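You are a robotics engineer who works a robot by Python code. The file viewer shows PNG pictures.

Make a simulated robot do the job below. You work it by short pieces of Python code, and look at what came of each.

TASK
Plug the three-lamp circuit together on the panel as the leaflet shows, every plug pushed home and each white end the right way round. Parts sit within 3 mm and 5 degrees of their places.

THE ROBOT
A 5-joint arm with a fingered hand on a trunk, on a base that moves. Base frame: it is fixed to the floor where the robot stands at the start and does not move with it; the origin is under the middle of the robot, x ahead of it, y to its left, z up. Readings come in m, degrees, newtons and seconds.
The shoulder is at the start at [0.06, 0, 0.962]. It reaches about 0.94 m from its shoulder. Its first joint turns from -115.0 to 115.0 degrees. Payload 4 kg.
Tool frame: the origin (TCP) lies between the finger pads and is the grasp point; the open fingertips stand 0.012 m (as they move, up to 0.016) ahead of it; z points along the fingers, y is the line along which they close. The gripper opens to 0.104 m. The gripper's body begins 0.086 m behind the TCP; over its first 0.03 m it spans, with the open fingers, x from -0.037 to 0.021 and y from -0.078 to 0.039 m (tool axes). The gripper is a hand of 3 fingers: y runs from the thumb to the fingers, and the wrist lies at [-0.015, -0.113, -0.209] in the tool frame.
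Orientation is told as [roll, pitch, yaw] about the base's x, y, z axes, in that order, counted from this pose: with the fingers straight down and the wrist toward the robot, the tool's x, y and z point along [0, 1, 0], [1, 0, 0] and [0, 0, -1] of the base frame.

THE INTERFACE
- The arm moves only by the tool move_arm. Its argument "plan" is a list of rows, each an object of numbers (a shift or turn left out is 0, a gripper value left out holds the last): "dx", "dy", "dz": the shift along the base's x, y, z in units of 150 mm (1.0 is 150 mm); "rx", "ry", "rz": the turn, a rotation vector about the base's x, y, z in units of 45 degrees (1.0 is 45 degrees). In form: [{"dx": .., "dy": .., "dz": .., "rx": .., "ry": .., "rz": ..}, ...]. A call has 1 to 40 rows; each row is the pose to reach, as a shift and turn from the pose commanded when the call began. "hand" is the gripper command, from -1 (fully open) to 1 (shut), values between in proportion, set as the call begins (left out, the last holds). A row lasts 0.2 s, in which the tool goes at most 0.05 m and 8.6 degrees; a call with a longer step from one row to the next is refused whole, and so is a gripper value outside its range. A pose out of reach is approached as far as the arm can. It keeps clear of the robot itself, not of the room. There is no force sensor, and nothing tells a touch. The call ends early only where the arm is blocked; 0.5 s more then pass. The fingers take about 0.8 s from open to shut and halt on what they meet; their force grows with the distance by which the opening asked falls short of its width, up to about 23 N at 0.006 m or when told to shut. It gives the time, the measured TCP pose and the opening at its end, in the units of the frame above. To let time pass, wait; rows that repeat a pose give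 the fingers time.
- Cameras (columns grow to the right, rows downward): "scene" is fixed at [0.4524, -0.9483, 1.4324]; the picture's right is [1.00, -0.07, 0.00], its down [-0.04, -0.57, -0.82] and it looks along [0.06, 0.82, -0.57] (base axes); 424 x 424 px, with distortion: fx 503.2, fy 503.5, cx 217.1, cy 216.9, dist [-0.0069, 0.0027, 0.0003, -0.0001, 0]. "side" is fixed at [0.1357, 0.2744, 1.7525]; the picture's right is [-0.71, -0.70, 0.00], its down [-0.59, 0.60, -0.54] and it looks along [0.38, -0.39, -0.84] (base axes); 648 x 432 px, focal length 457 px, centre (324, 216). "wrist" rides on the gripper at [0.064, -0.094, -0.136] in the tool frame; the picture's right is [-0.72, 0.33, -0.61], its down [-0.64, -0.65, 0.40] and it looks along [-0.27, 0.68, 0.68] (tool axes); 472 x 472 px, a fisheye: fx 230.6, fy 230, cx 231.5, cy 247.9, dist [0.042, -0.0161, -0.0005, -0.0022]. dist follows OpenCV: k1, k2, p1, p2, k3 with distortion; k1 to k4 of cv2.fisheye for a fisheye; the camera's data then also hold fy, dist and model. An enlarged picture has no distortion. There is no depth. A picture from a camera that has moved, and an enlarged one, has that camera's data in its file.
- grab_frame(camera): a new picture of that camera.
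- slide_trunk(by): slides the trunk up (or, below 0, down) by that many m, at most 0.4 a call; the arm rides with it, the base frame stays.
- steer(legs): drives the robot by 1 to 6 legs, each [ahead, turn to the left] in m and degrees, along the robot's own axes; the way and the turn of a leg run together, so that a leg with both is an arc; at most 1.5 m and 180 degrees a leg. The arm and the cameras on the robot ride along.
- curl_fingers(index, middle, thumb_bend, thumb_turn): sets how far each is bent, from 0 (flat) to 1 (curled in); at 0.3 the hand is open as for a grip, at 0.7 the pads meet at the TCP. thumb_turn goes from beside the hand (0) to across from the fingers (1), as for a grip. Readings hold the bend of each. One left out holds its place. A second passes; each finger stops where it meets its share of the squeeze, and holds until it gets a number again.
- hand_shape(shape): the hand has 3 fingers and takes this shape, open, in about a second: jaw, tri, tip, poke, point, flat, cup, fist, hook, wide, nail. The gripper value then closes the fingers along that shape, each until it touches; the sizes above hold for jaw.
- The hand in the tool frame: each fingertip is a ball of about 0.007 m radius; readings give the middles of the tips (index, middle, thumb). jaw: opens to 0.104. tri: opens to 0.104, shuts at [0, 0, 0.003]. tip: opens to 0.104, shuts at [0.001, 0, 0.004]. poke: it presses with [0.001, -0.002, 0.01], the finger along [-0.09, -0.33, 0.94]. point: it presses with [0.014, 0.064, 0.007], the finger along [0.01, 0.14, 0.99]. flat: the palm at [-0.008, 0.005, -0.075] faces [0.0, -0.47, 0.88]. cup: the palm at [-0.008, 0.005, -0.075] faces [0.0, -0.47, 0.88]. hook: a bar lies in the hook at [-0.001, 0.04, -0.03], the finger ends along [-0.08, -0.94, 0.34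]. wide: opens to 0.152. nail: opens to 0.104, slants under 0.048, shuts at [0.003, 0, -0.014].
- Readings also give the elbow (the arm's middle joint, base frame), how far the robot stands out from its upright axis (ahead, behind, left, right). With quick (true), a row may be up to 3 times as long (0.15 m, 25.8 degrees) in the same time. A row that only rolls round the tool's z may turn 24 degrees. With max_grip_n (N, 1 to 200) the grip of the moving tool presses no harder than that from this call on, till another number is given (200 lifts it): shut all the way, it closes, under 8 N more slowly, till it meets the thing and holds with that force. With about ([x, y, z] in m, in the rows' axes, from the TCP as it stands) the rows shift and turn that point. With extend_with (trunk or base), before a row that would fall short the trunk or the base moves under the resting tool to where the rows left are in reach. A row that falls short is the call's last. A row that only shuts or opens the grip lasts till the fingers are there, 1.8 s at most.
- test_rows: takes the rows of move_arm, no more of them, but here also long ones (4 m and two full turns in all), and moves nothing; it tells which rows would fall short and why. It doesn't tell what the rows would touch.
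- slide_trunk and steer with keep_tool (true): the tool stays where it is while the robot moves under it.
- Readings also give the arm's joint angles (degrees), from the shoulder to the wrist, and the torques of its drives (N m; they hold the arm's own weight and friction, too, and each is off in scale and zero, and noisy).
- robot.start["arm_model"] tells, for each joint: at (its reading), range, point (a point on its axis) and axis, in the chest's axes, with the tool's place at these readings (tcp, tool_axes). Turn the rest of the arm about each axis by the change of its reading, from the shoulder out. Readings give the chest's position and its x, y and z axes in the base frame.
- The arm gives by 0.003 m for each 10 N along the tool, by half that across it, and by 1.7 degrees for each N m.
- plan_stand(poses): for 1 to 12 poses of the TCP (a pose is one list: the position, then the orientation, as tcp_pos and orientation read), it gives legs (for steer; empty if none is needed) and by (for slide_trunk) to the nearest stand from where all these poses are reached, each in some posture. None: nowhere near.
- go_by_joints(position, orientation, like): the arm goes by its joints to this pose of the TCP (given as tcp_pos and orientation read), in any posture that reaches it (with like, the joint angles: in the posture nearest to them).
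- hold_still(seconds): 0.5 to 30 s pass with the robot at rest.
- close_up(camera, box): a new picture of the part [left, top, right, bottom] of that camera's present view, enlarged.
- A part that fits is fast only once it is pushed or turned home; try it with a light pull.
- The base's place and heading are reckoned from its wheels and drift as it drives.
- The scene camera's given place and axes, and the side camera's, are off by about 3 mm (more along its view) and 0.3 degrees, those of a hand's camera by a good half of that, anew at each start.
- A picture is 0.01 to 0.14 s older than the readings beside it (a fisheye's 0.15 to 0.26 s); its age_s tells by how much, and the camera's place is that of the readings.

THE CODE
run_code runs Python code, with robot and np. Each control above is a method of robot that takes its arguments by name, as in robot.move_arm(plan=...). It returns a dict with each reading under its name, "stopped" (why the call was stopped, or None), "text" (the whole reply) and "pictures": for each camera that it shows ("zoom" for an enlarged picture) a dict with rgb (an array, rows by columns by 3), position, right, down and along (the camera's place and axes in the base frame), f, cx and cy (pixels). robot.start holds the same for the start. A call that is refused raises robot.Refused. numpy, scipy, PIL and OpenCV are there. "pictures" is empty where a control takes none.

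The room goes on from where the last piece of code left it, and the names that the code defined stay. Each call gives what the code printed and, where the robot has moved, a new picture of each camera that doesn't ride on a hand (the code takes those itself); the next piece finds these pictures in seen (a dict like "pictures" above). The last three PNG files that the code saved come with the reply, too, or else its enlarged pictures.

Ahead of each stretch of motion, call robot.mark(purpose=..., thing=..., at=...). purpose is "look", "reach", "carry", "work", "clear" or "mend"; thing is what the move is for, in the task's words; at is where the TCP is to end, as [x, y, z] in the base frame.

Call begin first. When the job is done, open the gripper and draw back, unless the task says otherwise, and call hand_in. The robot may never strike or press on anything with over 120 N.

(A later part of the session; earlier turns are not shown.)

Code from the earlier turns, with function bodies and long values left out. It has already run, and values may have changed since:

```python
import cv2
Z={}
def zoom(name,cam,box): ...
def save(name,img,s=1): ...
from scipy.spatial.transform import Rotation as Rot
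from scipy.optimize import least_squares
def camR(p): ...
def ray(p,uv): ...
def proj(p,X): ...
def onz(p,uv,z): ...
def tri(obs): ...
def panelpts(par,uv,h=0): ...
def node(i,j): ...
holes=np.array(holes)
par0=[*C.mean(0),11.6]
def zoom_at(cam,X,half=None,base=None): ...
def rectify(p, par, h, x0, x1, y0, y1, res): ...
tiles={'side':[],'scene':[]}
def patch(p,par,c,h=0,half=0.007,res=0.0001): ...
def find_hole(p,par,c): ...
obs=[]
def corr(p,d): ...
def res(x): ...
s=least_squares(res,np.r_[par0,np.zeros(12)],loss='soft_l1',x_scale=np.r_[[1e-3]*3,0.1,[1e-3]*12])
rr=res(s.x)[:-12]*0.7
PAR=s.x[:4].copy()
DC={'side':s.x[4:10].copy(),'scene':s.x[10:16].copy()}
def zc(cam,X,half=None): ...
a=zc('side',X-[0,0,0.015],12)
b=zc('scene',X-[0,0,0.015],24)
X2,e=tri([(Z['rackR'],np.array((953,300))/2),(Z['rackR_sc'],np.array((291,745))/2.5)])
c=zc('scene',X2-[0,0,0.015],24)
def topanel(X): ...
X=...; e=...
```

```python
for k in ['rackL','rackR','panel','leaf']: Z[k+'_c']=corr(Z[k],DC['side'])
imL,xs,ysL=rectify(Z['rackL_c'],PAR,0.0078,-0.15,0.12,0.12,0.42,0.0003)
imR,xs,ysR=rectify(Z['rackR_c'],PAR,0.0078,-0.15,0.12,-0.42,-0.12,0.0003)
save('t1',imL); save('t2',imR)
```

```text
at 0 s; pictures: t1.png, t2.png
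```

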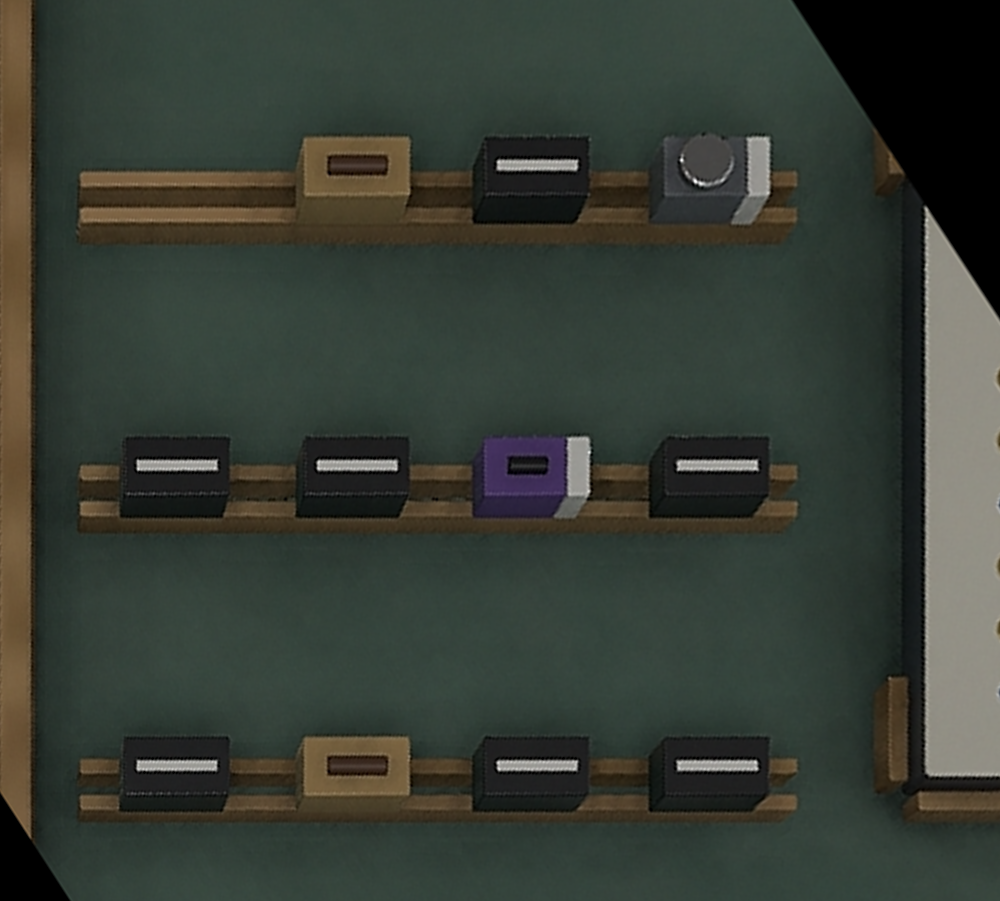

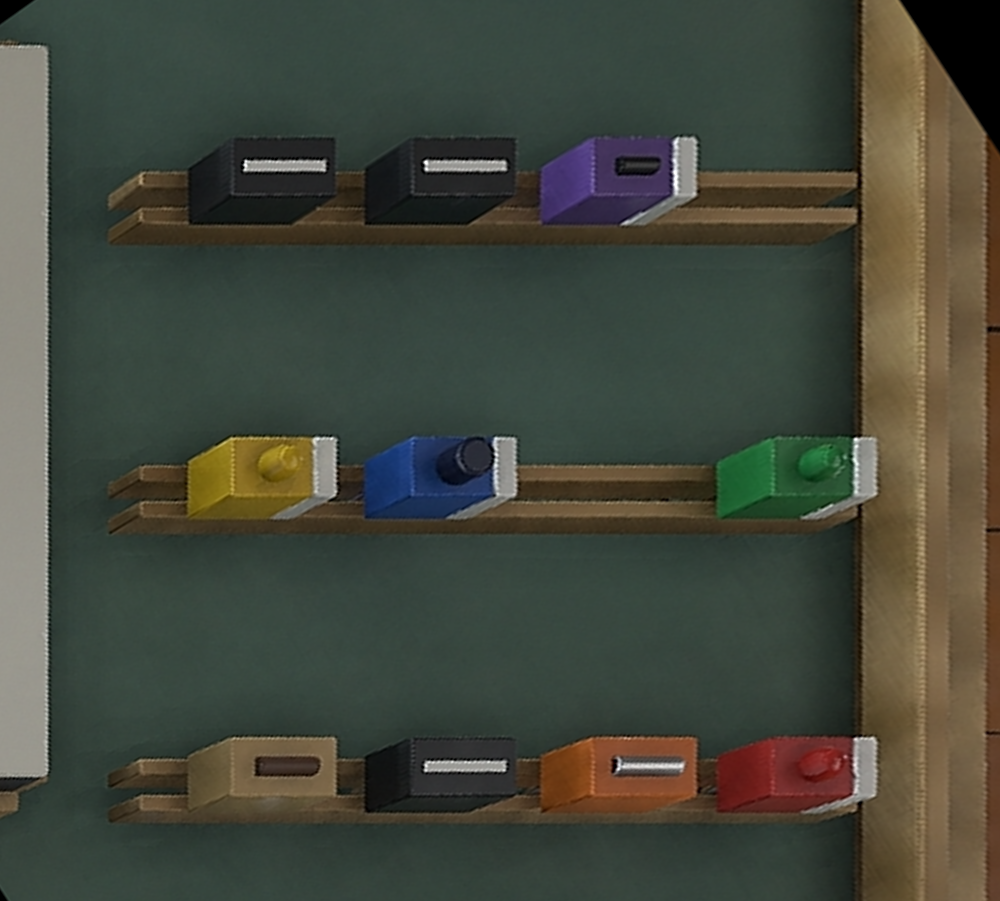

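```python
wr=robot.grab_frame(camera='wrist')['pictures']['wrist']
def floorview(p,z,x0,x1,y0,y1,res):
    return rectify(p,[0,0,0,0],z,x0,x1,y0,y1,res)[0]
zoom('base_si','side',[250,250,520,432]); save('t1',np.clip(Z['base_si']['rgb']*1.6,0,255).astype(np.uint8),2)
zoom('base_sc','scene',[20,220,224,424]); save('t2',np.clip(Z['base_sc']['rgb']*1.8,0,255).astype(np.uint8),2)
im=floorview(wr,0,-1.0,1.0,-1.6,0.4,0.002)
for k in range(0,1000,100): cv2.line(im,(k,0),(k,999),(255,255,255),1); cv2.line(im,(0,k),(999,k),(255,255,255),1)
save('t3',im)
```

```text
at 0 s; pictures: t1.png, t2.png, t3.png
```

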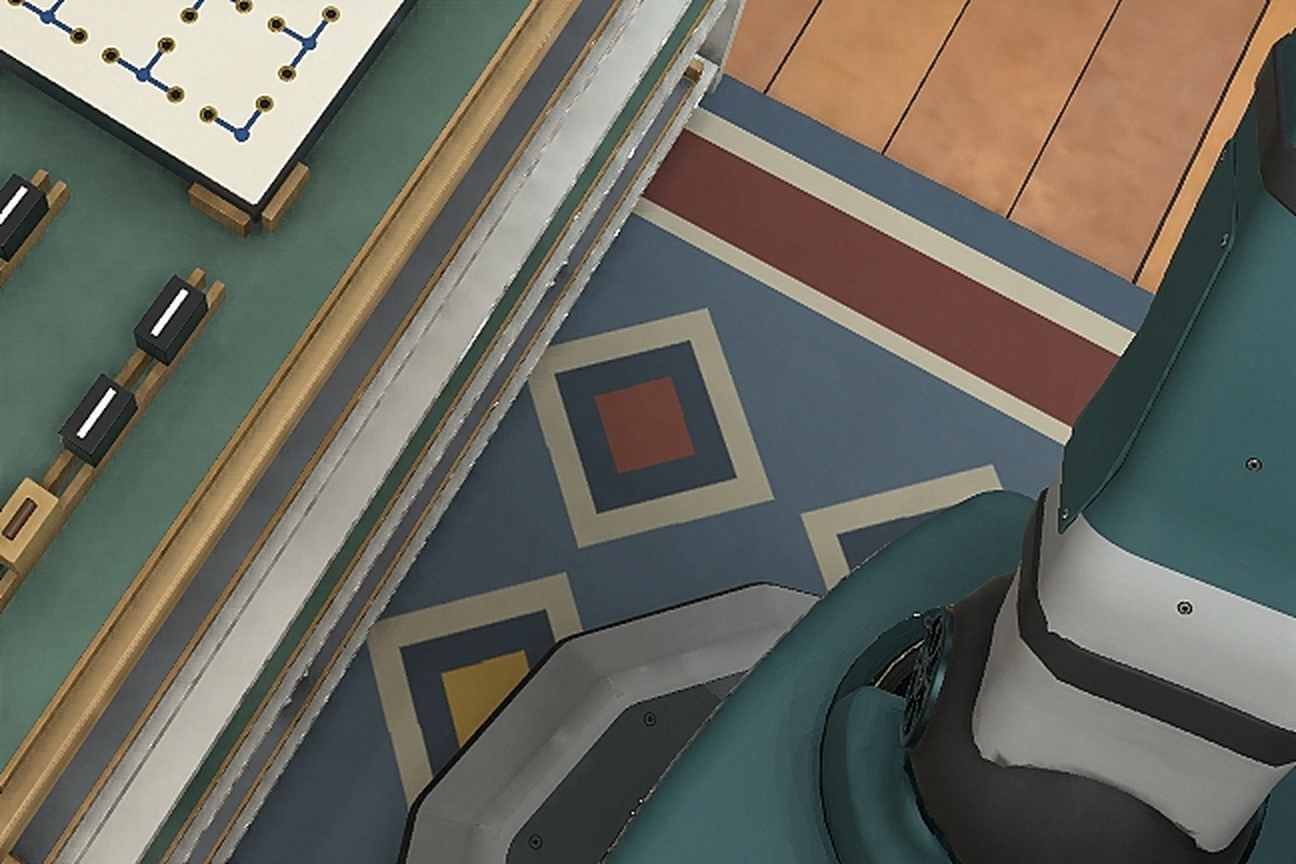

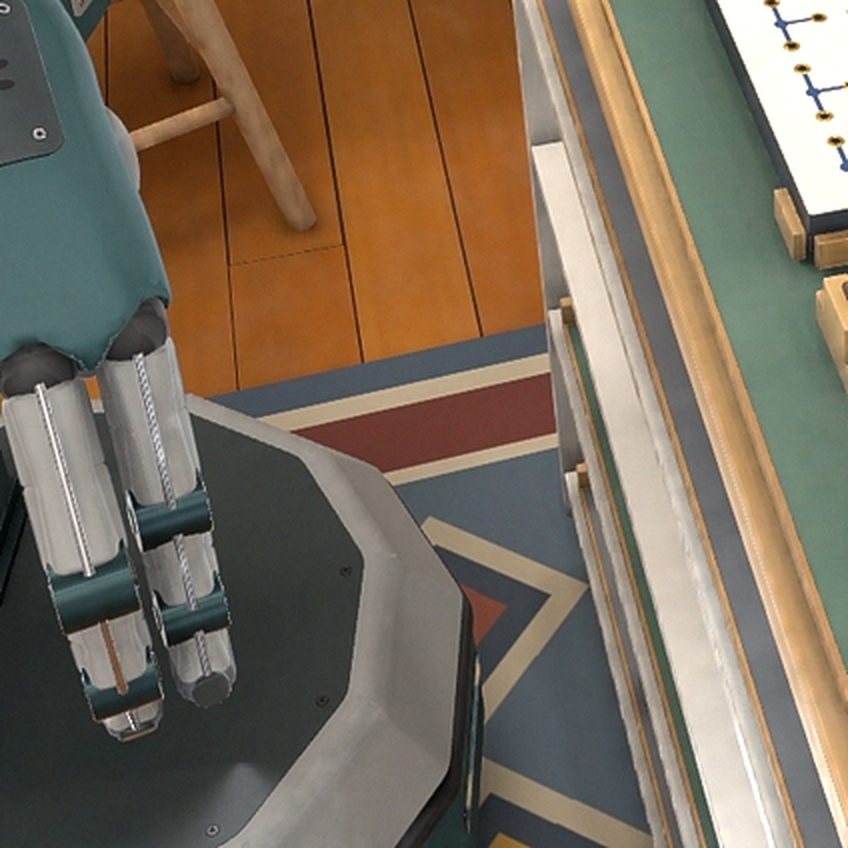

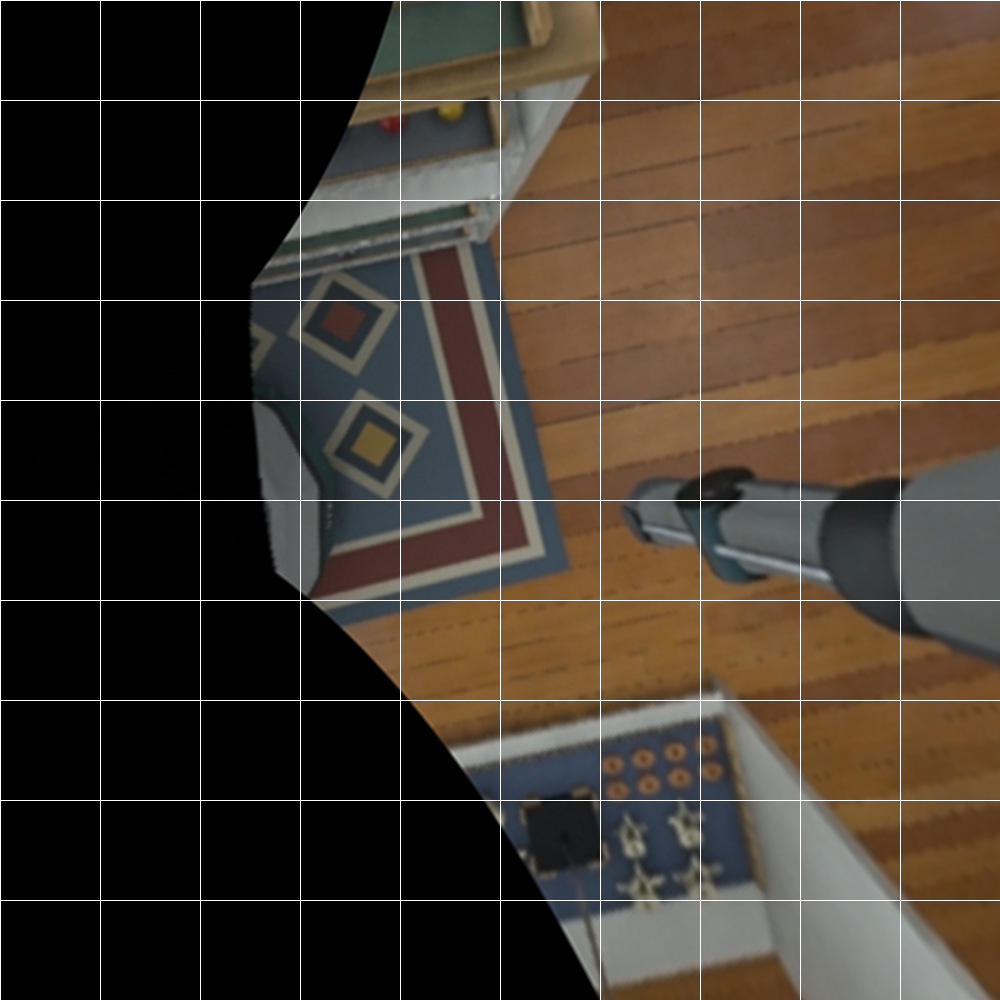

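```python
bs=corr(Z['base_si'],DC['side']); bc=corr(Z['base_sc'],DC['scene'])
for pa,pb in [((650,719),(322,701)),((535,842),(346,571)),((563,640),(455,765)),((412,812),(466,595))]:
    X,e=tri([(bs,np.array(pa)/2),(bc,np.array(pb)/2)]); print(X,e[0],np.hypot(*X[:2]))
print(onz(bs,np.array([(765,583),(563,640),(412,812)])/2,0.24))
# table edge
print(topanel(onz(bs,np.array([(575,20),(20,850)])/2,PAR[2]-0.03)))
AM=robot.start['arm_model']
def fk_chest(q):
    p=np.array(AM['tcp'],float); R=np.array(AM['tool_axes'],float).T
    u,s_,vt=np.linalg.svd(R); R=u@vt
    for i in [6,5,3,1,0]:
        ax=np.array(AM['axis'][i]); ax/=np.linalg.norm(ax); pt=np.array(AM['point'][i])
        Q=Rot.from_rotvec(ax*np.radians(q[i]-AM['at'][i])).as_matrix()
        p=pt+Q@(p-pt); R=Q@R
    return p,R
R0=np.array([[0,1,0],[1,0,0],[0,0,-1.]]).T
def ori2R(o): return Rot.from_euler('xyz',o,degrees=True).as_matrix()@R0
def R2ori(R): return Rot.from_matrix(R@R0.T).as_euler('xyz',degrees=True)
p_,R_=fk_chest(AM['at'])
AX=R_.T@np.array(AM['axis'][6]); AX/=np.linalg.norm(AX)
WR=R_.T@(np.array(AM['point'][5])-p_); W7=R_.T@(np.array(AM['point'][6])-p_)
print('roll axis in tool',AX,np.degrees(np.arctan2(AX[1],AX[2])),'wrist',WR,W7)
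print(R2ori(R_),robot.start['orientation'])
print(robot.start['tcp_pos'],type(robot.start['tcp_pos']),robot.start['fingertips'])
```

```text
[ 0.1933 -0.0651  0.2619] 0.00018377080929751904 0.20392948343256298
[0.1974 0.0417 0.2616] 0.00012468856177701854 0.20180276957579554
[ 0.273  -0.0761  0.1992] 0.0014288656336827557 0.28339491035172204
[0.2713 0.0744 0.1885] 0.0002761597292980289 0.2813662454761878
[[ 0.1948 -0.1917  0.24  ]
 [ 0.268  -0.0673  0.24  ]
 [ 0.2666  0.0808  0.24  ]]
[[-0.1806 -0.0388 -0.03  ]
 [-0.1811  0.4123 -0.03  ]]
roll axis in tool [-0.      0.6019  0.7986] 37.00484442267878 wrist [-0.015  -0.1135 -0.2092] [-0.0151 -0.0713 -0.1533]
[  0.4458   0.0043 -68.4326] [0.4, -0.1, -68.4]
[0.3093, -0.5719, 1.0205] <class 'list'> [[0.0059, 0.0581, 0.0031], [-0.0108, 0.0588, 0.0039], [0.0, -0.059, 0.0019]]
at 0 s; pictures: none, as the robot has not moved
```

```python
PITCHDEG=37.0
def Rhand(psi):  # psi: heading thumb->fingers in the panel frame, roll axis upright
    return ori2R([0,PITCHDEG,psi+PAR[3]])
def P(x,y,h=0): return panelpts(PAR,[x,y],h)[0]
tgt=P(-0.110+0.012,-0.205,0.12); print(tgt)
robot.mark(purpose='reach',thing='resistor plug',at=[float(v) for v in tgt])
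r=robot.go_by_joints(position=[float(v) for v in tgt],orientation=[0,PITCHDEG,float(PAR[3])])
print(r['text'])
```

```text
[ 0.5269 -0.3161  0.9467]
clock: 1.7
tcp_pos: [0.5277, -0.3163, 0.9515]
orientation: [0.1, 37.0, 11.5]
grip_width: 0.1038
shape: jaw
bend: [0.3, 0.3, 0.3, 0.97]
fingertips: [[0.0059, 0.0581, 0.0031], [-0.0108, 0.0588, 0.0039], [0.0, -0.059, 0.0019]]
joint angles: [32.7, 39.3, 0.0, 59.7, 0.0, 81.0, -44.2]
joint torques: [0.72, -21.93, 1.62, -7.65, -0.21, -0.07, -0.16]
elbow: [0.2652, -0.1327, 1.2012]
trunk travel left (down, up): [-0.475, 0.515]
robot x, y, heading: [0.0018, -0.0014, 0.2]
stands out: [0.618, 0.286, 0.326, 0.377]
chest position: [-0.0003, -0.001, 0.9668]
chest axes: [[1.0, -0.0001, -0.0002], [0.0001, 1.0, 0.0003], [0.0002, -0.0003, 1.0]]
at 2 s; pictures: scene, side
```

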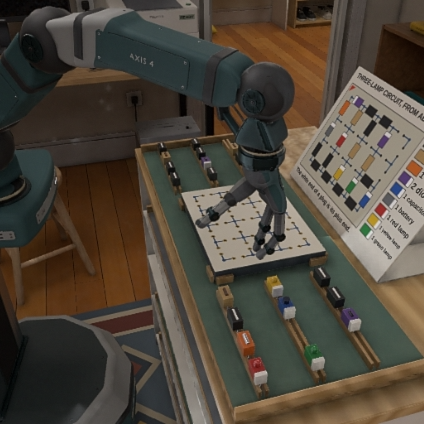

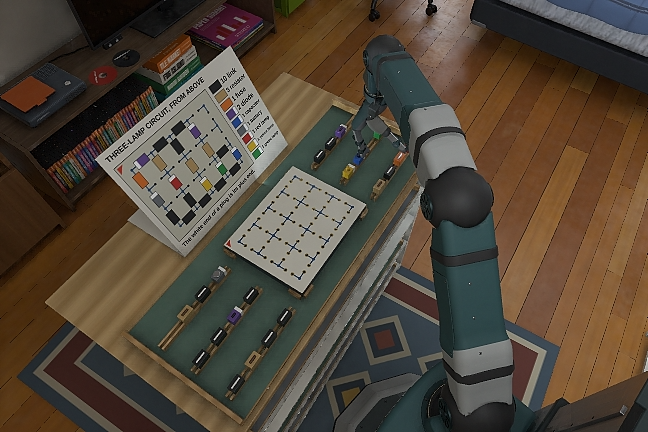

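```python
def hd(t):  # tool point -> (x, h, depth) with the roll axis upright
    t=np.atleast_2d(t); c,s_=np.cos(np.radians(37)),np.sin(np.radians(37))
    return np.c_[t[:,0],c*t[:,1]-s_*t[:,2],s_*t[:,1]+c*t[:,2]]
def brief(r):
    print('t',r['clock'],'tcp',r['tcp_pos'],'ori',r['orientation'],'q',r['joint angles'],'stopped',r['stopped'])
    print('  bend',r['bend'],'w',r['grip_width'],'tips(x,h,d)',(hd(r['fingertips'])*1000).round(1).tolist(),'tau',r['joint torques'])
Xh=np.array(r['tcp_pos'])+[0.01,0,0.025]
h_open={c:zc(c,Xh,h_) for c,h_ in [('scene',60),('side',40)]}
save('t1',h_open['scene']['rgb'],2)
FING=[(r['bend'],r['fingertips'])]
r=robot.curl_fingers(index=0.8,middle=0.8,thumb_bend=0.48)
print(r['text']); brief(r); FING.append((r['bend'],r['fingertips']))
h_c1={c:zc(c,Xh,h_) for c,h_ in [('scene',60),('side',40)]}
save('t2',h_c1['scene']['rgb'],2)
w=robot.grab_frame(camera='wrist')['pictures']['wrist']; save('t3',w['rgb'],2)
```

```text
clock: 3.9
tcp_pos: [0.5264, -0.3158, 0.9467]
orientation: [0.1, 37.1, 11.4]
grip_width: 0.0182
shape: fingers
bend: [0.75, 0.8, 0.55, 0.98]
fingertips: [[0.0059, -0.0045, -0.0034], [-0.0108, -0.0102, -0.0165], [0.0037, -0.0368, 0.0045]]
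joint angles: [32.7, 39.3, 0.0, 60.5, 0.0, 80.3, -44.2]
joint torques: [1.51, -21.84, 1.59, -7.0, -0.22, -0.21, -0.1]
elbow: [0.2652, -0.1327, 1.2012]
trunk travel left (down, up): [-0.475, 0.515]
robot x, y, heading: [0.0018, -0.0014, 0.2]
stands out: [0.618, 0.286, 0.326, 0.377]
chest position: [-0.0004, -0.0008, 0.9668]
chest axes: [[1.0, 0.0, 0.0], [0.0, 1.0, 0.0], [0.0, 0.0, 1.0]]
t 3.9 tcp [0.5264, -0.3158, 0.9467] ori [0.1, 37.1, 11.4] q [32.7, 39.3, 0.0, 60.5, 0.0, 80.3, -44.2] stopped None
  bend [0.75, 0.8, 0.55, 0.98] w 0.0182 tips(x,h,d) [[5.9, -1.5, -5.4], [-10.8, 1.8, -19.3], [3.7, -32.1, -18.6]] tau [1.51, -21.84, 1.59, -7.0, -0.22, -0.21, -0.1]
at 4 s; pictures: scene, side, t1.png, t2.png, t3.png
```

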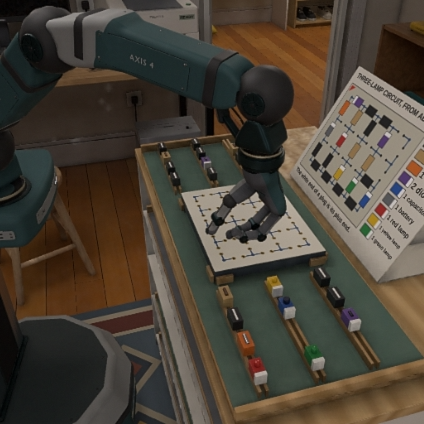

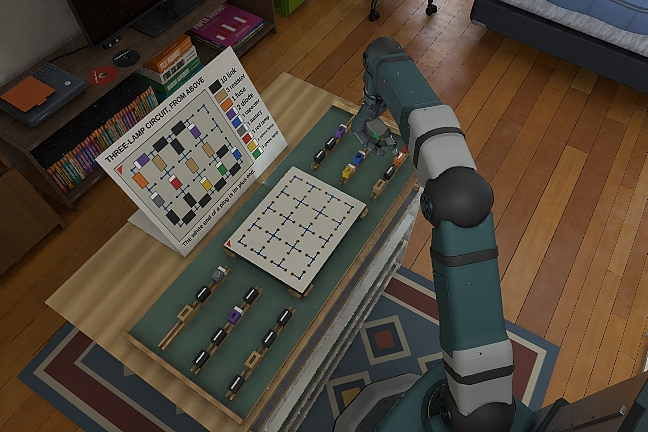

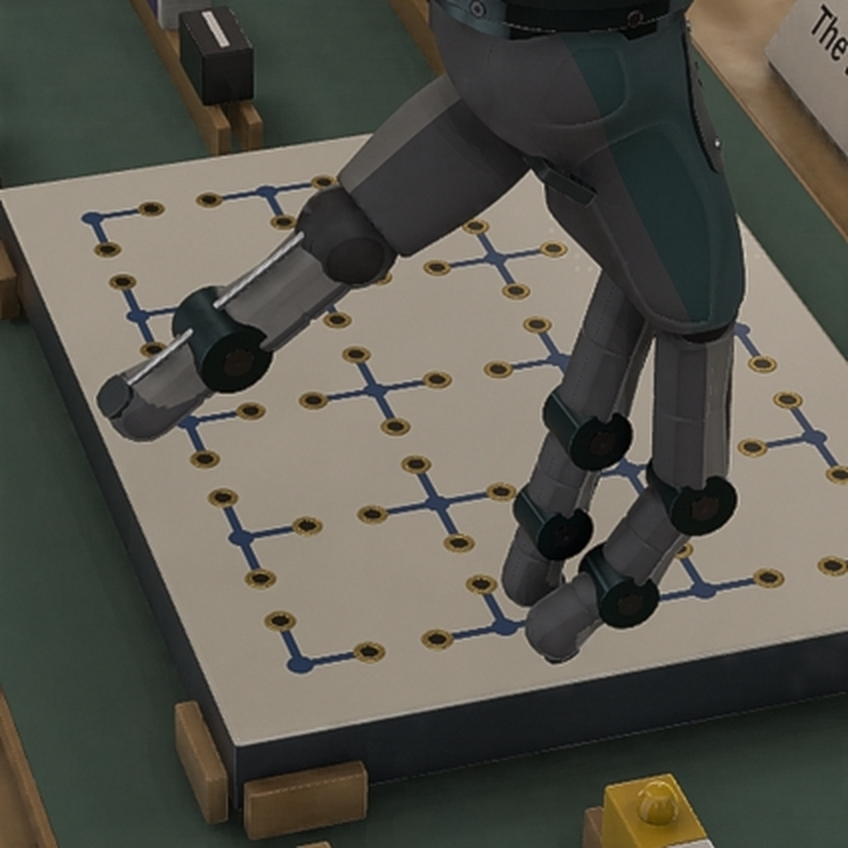

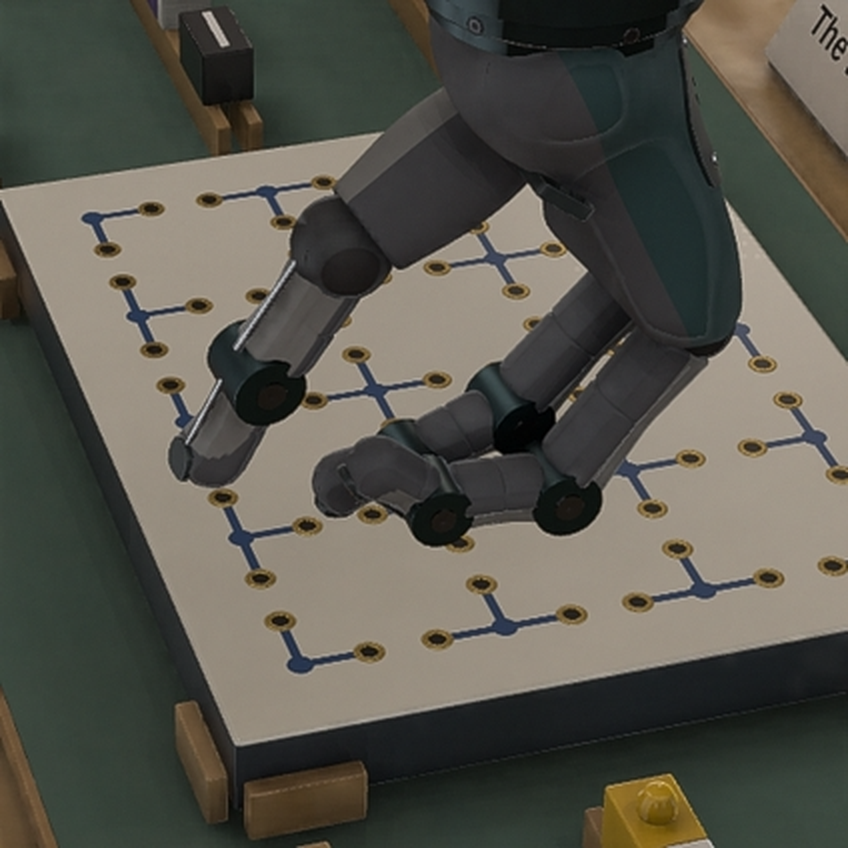

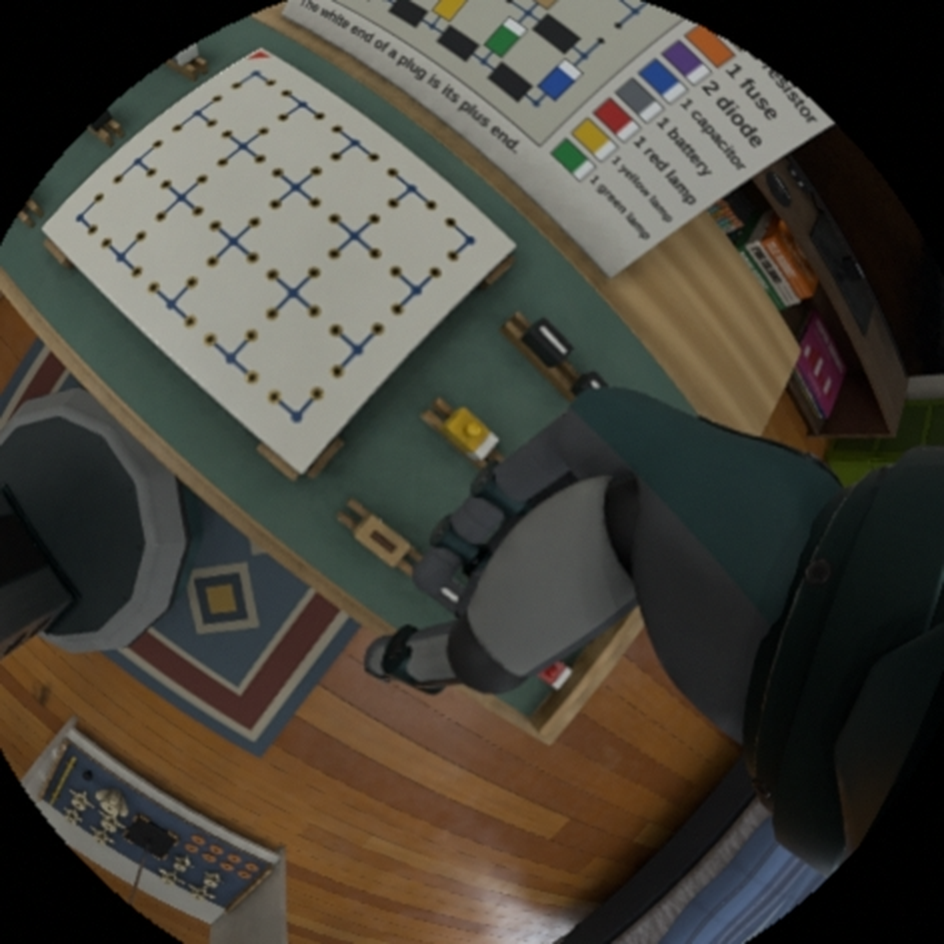

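```python
def toolpose(r): return np.array(r['tcp_pos'],float),ori2R(r['orientation'])
c37,s37=np.cos(np.radians(37)),np.sin(np.radians(37))
def xhd2tool(v):
    v=np.atleast_2d(v); return np.c_[v[:,0],c37*v[:,1]+s37*v[:,2],-s37*v[:,1]+c37*v[:,2]]
def profile(p,pose,x,h0=-0.07,h1=0.09,d0=-0.11,d1=0.06,res=0.0002,gain=1.7,marks=None):
    hs=np.arange(h0,h1,res); ds=np.arange(d0,d1,res); Dd,Hh=np.meshgrid(ds,hs,indexing='ij')
    T=xhd2tool(np.c_[np.full(Dd.size,x),Hh.ravel(),Dd.ravel()]); W=pose[0]+T@pose[1].T
    uv=proj(p,W).astype(np.float32).reshape(*Dd.shape,2)
    im=np.clip(cv2.remap(p['rgb'],uv[...,0],uv[...,1],cv2.INTER_CUBIC)*gain,0,255).astype(np.uint8)
    for v in range(int(np.ceil(h0*100)),int(h1*100)+1):
        k=int((v/100-h0)/res); cv2.line(im,(k,0),(k,12 if v else len(ds)),(255,255,0),1); cv2.putText(im,str(v*10),(k+2,24),0,0.4,(255,255,0))
    for v in range(int(np.ceil(d0*100)),int(d1*100)+1):
        k=int((v/100-d0)/res); cv2.line(im,(0,k),(12 if v else len(hs),k),(255,255,0),1); cv2.putText(im,str(v*10),(14,k+4),0,0.4,(255,255,0))
    for m in (marks if marks is not None else []):
        cv2.circle(im,(int((m[1]-h0)/res),int((m[2]-d0)/res)),int(0.007/res),(255,0,0),1)
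    return im
pose=toolpose(r)
save('t1',profile(h_c1['scene'],pose,-0.0108,marks=hd(r['fingertips'])[1:2]))
save('t2',profile(h_c1['scene'],pose,0.005,marks=hd(r['fingertips'])[[0,2]]))
save('t3',np.clip(h_c1['side']['rgb']*1.6,0,255).astype(np.uint8),2)
print(robot.grab_frame(camera='wrist').keys())
```

```text
dict_keys(['stopped', 'text', 'taken', 'pictures'])
at 4 s; pictures: t1.png, t2.png, t3.png
```

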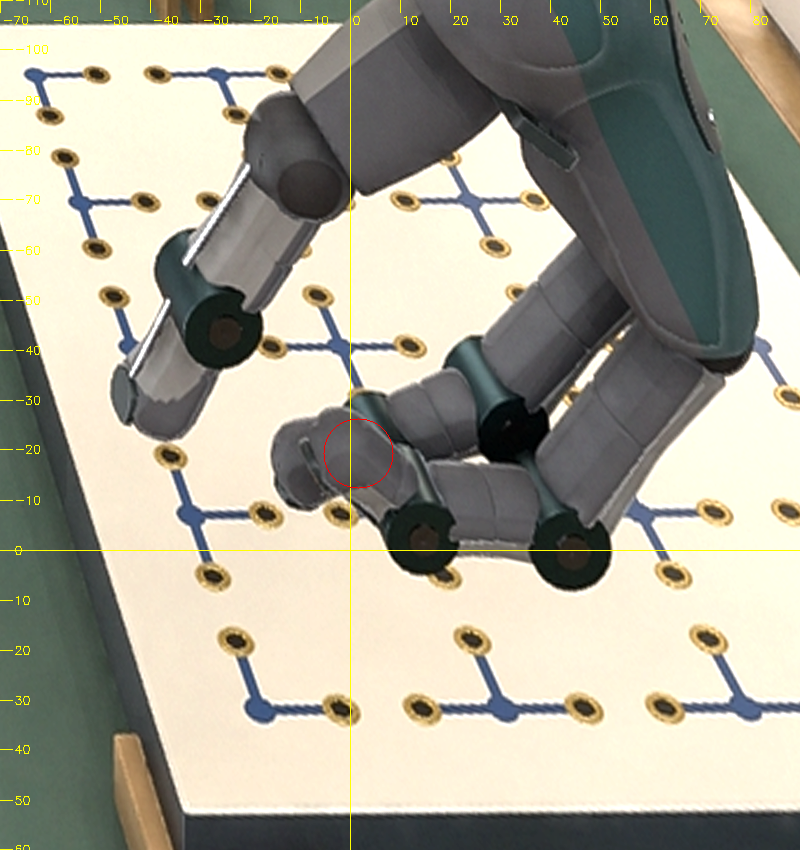

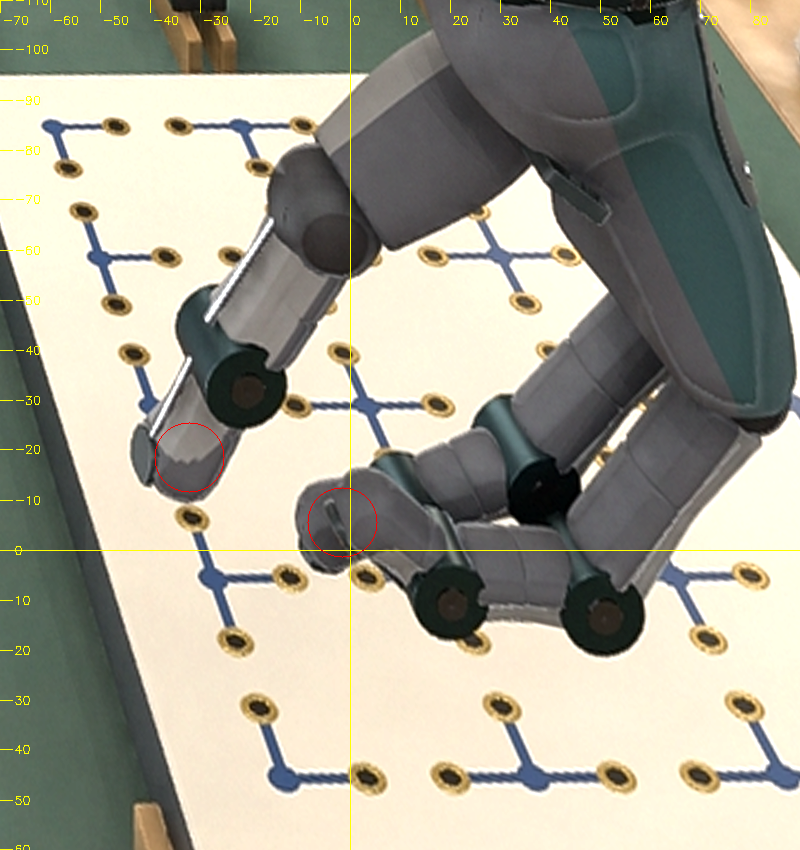

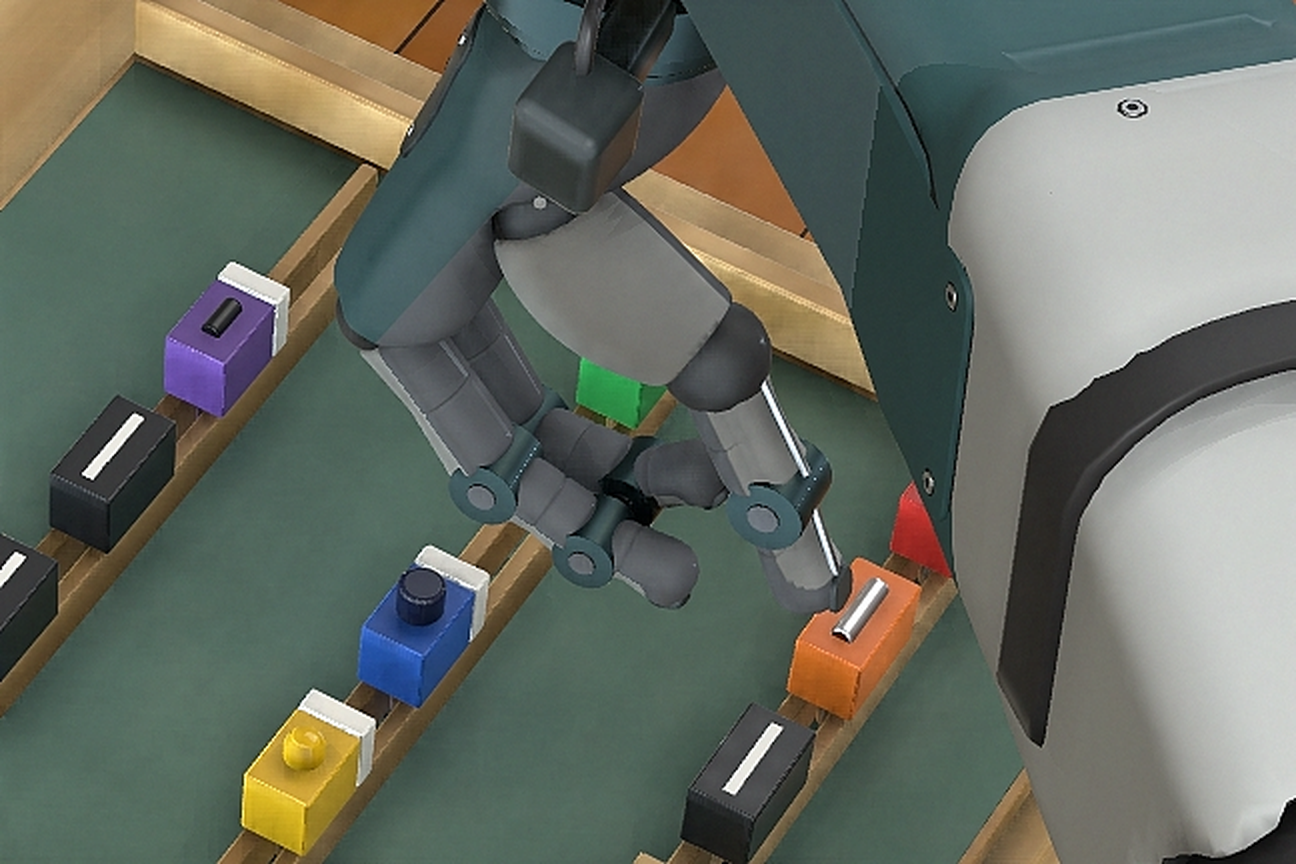

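```python
r=robot.hand_shape(shape='nail'); brief(r); FING.append((r['bend'],r['fingertips']))
p1=zc('scene',Xh,60); save('t1',profile(p1,toolpose(r),0.005,marks=hd(r['fingertips'])[[0,2]]))
r=robot.move_arm(plan=[{}],hand=1.0); brief(r); FING.append((r['bend'],r['fingertips']))
print(r['pictures'].keys())
p2=zc('scene',Xh,60); save('t2',profile(p2,toolpose(r),0.005,marks=hd(r['fingertips'])[[0,2]]))
p3=zc('side',Xh,40); save('t3',np.clip(p3['rgb']*1.6,0,255).astype(np.uint8),2)
```

```text
t 4.8 tcp [0.5265, -0.3159, 0.9469] ori [0.1, 37.0, 11.5] q [32.7, 39.3, 0.0, 60.4, 0.0, 80.3, -44.2] stopped None
  bend [0.32, 0.92, 0.33, 0.97] w 0.0977 tips(x,h,d) [[1.4, 44.3, 37.3], [-9.2, 23.9, -39.4], [0.4, -48.0, -33.9]] tau [1.48, -21.27, 1.61, -6.95, -0.19, -0.22, -0.07]
t 9.1 tcp [0.5265, -0.3159, 0.9469] ori [0.1, 37.0, 11.5] q [32.7, 39.3, 0.0, 60.4, 0.0, 80.3, -44.2] stopped None
  bend [0.76, 0.93, 0.5, 1.0] w 0.0 tips(x,h,d) [[5.0, 11.6, -7.1], [-9.2, 25.8, -40.3], [2.0, 2.4, -16.8]] tau [1.45, -21.49, 1.7, -6.97, -0.18, -0.16, -0.09]
dict_keys([])
at 9 s; pictures: scene, side, t1.png, t2.png, t3.png
```

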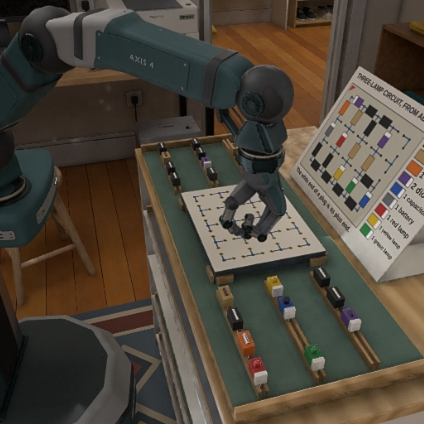

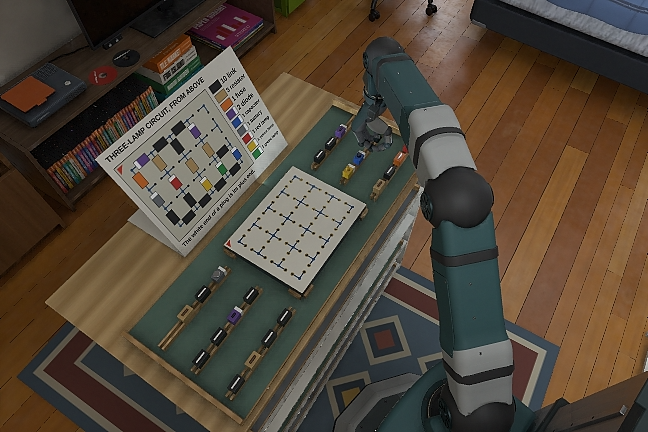

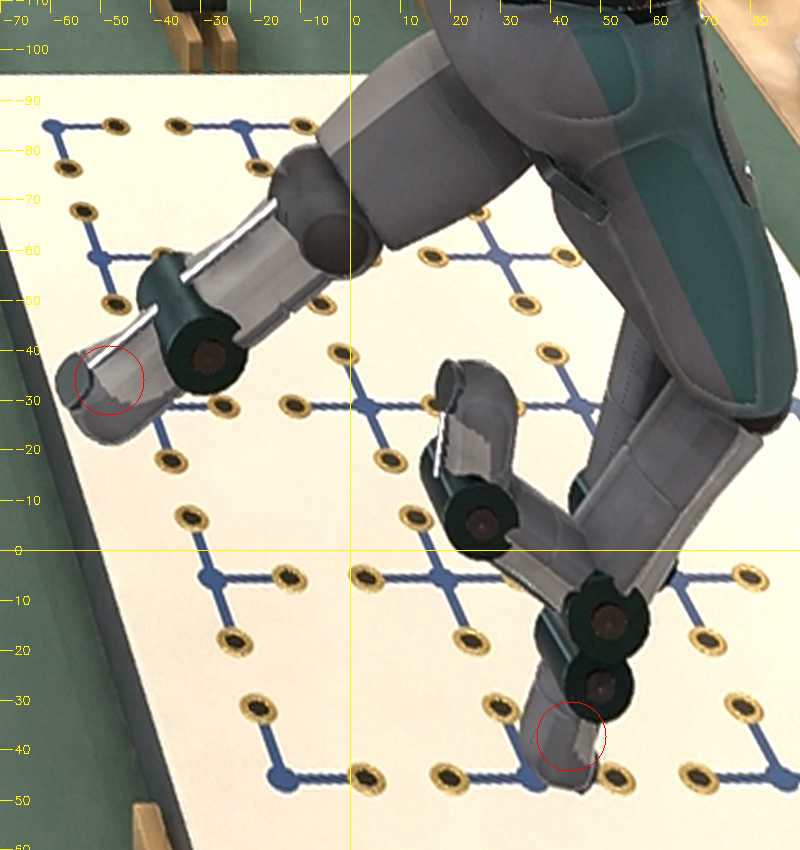

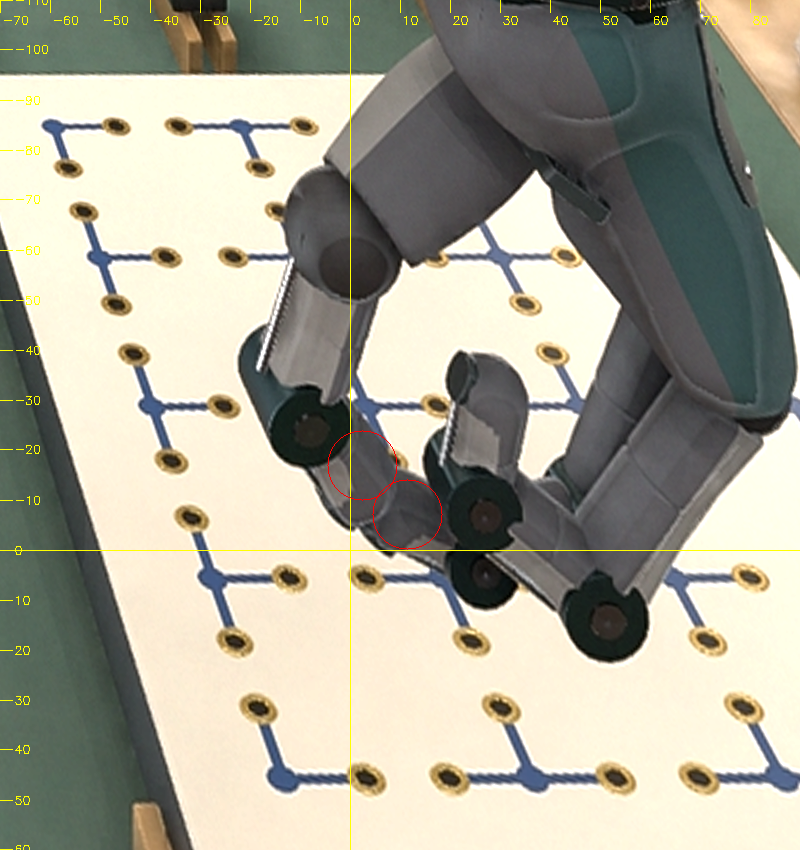

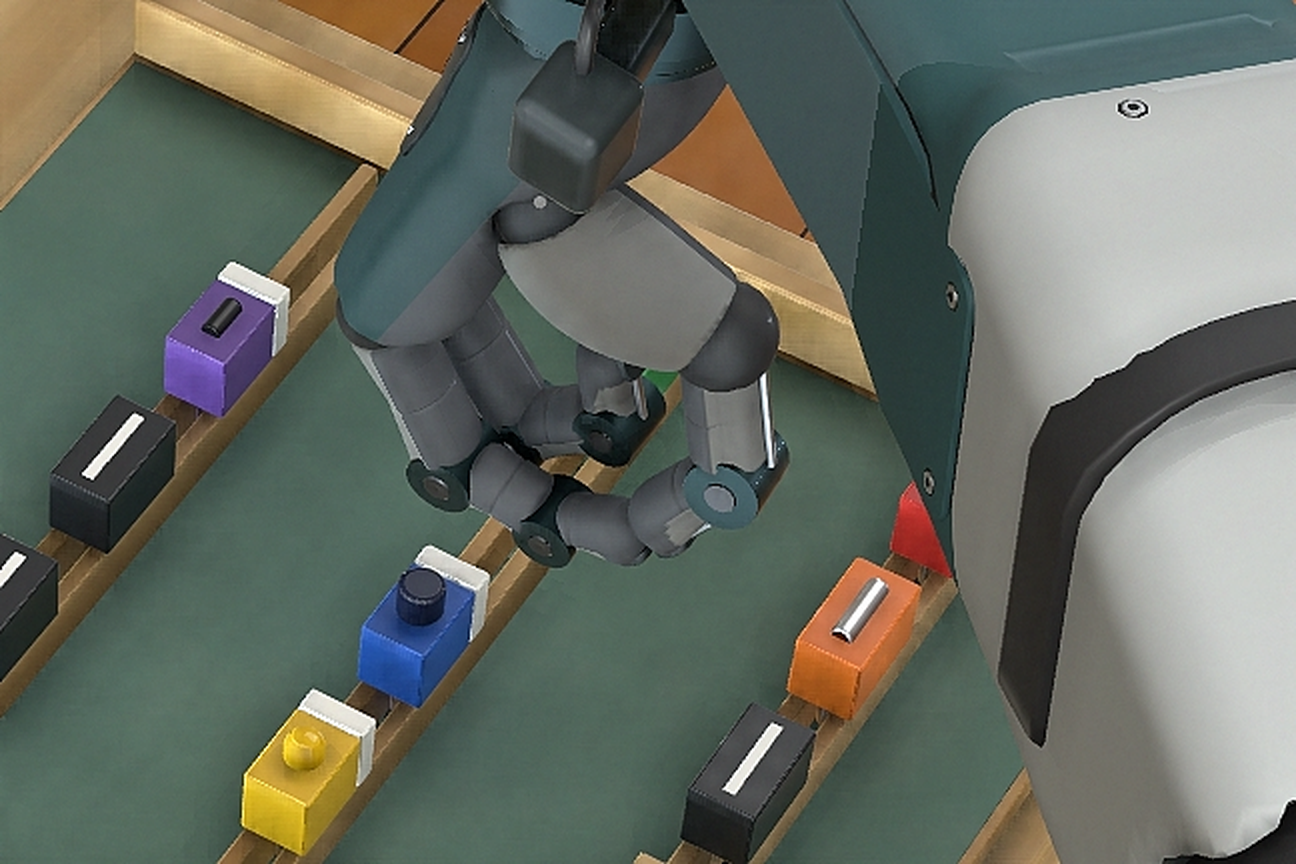

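```python
r=robot.curl_fingers(thumb_bend=0.52); brief(r); FING.append((r['bend'],r['fingertips']))
print(r['shape'])
p2=zc('scene',Xh,60); save('t1',profile(p2,toolpose(r),0.005,marks=hd(r['fingertips'])[[0,2]]))
p3=zc('side',Xh,40); save('t2',np.clip(p3['rgb']*1.6,0,255).astype(np.uint8),2)
w=robot.grab_frame(camera='wrist')['pictures']['wrist']
wz=robot.close_up(camera='wrist',box=[160,240,260,340])['pictures']['zoom']; save('t3',wz['rgb'],2)
print({a:b for a,b in wz.items() if a!='rgb'})
```

```text
t 10.3 tcp [0.5265, -0.3159, 0.9469] ori [0.1, 37.0, 11.5] q [32.7, 39.3, 0.0, 60.4, 0.0, 80.3, -44.2] stopped None
  bend [0.79, 0.94, 0.45, 1.0] w 0.0193 tips(x,h,d) [[5.3, 8.8, -15.5], [-8.7, 26.7, -41.0], [-8.8, -23.3, -16.9]] tau [1.57, -21.55, 1.56, -7.03, -0.14, -0.13, -0.1]
fingers
{'position': array([ 0.5214, -0.2528,  1.1105]), 'right': array([ 0.7605, -0.5794,  0.2931]), 'down': array([-0.6214, -0.7804,  0.0699]), 'along': array([ 0.1882, -0.2352, -0.9536]), 'f': 1007.1, 'cx': 339.0, 'cy': 35.4, 'age_s': 0.173}
at 10 s; pictures: scene, side, t1.png, t2.png, t3.png
```

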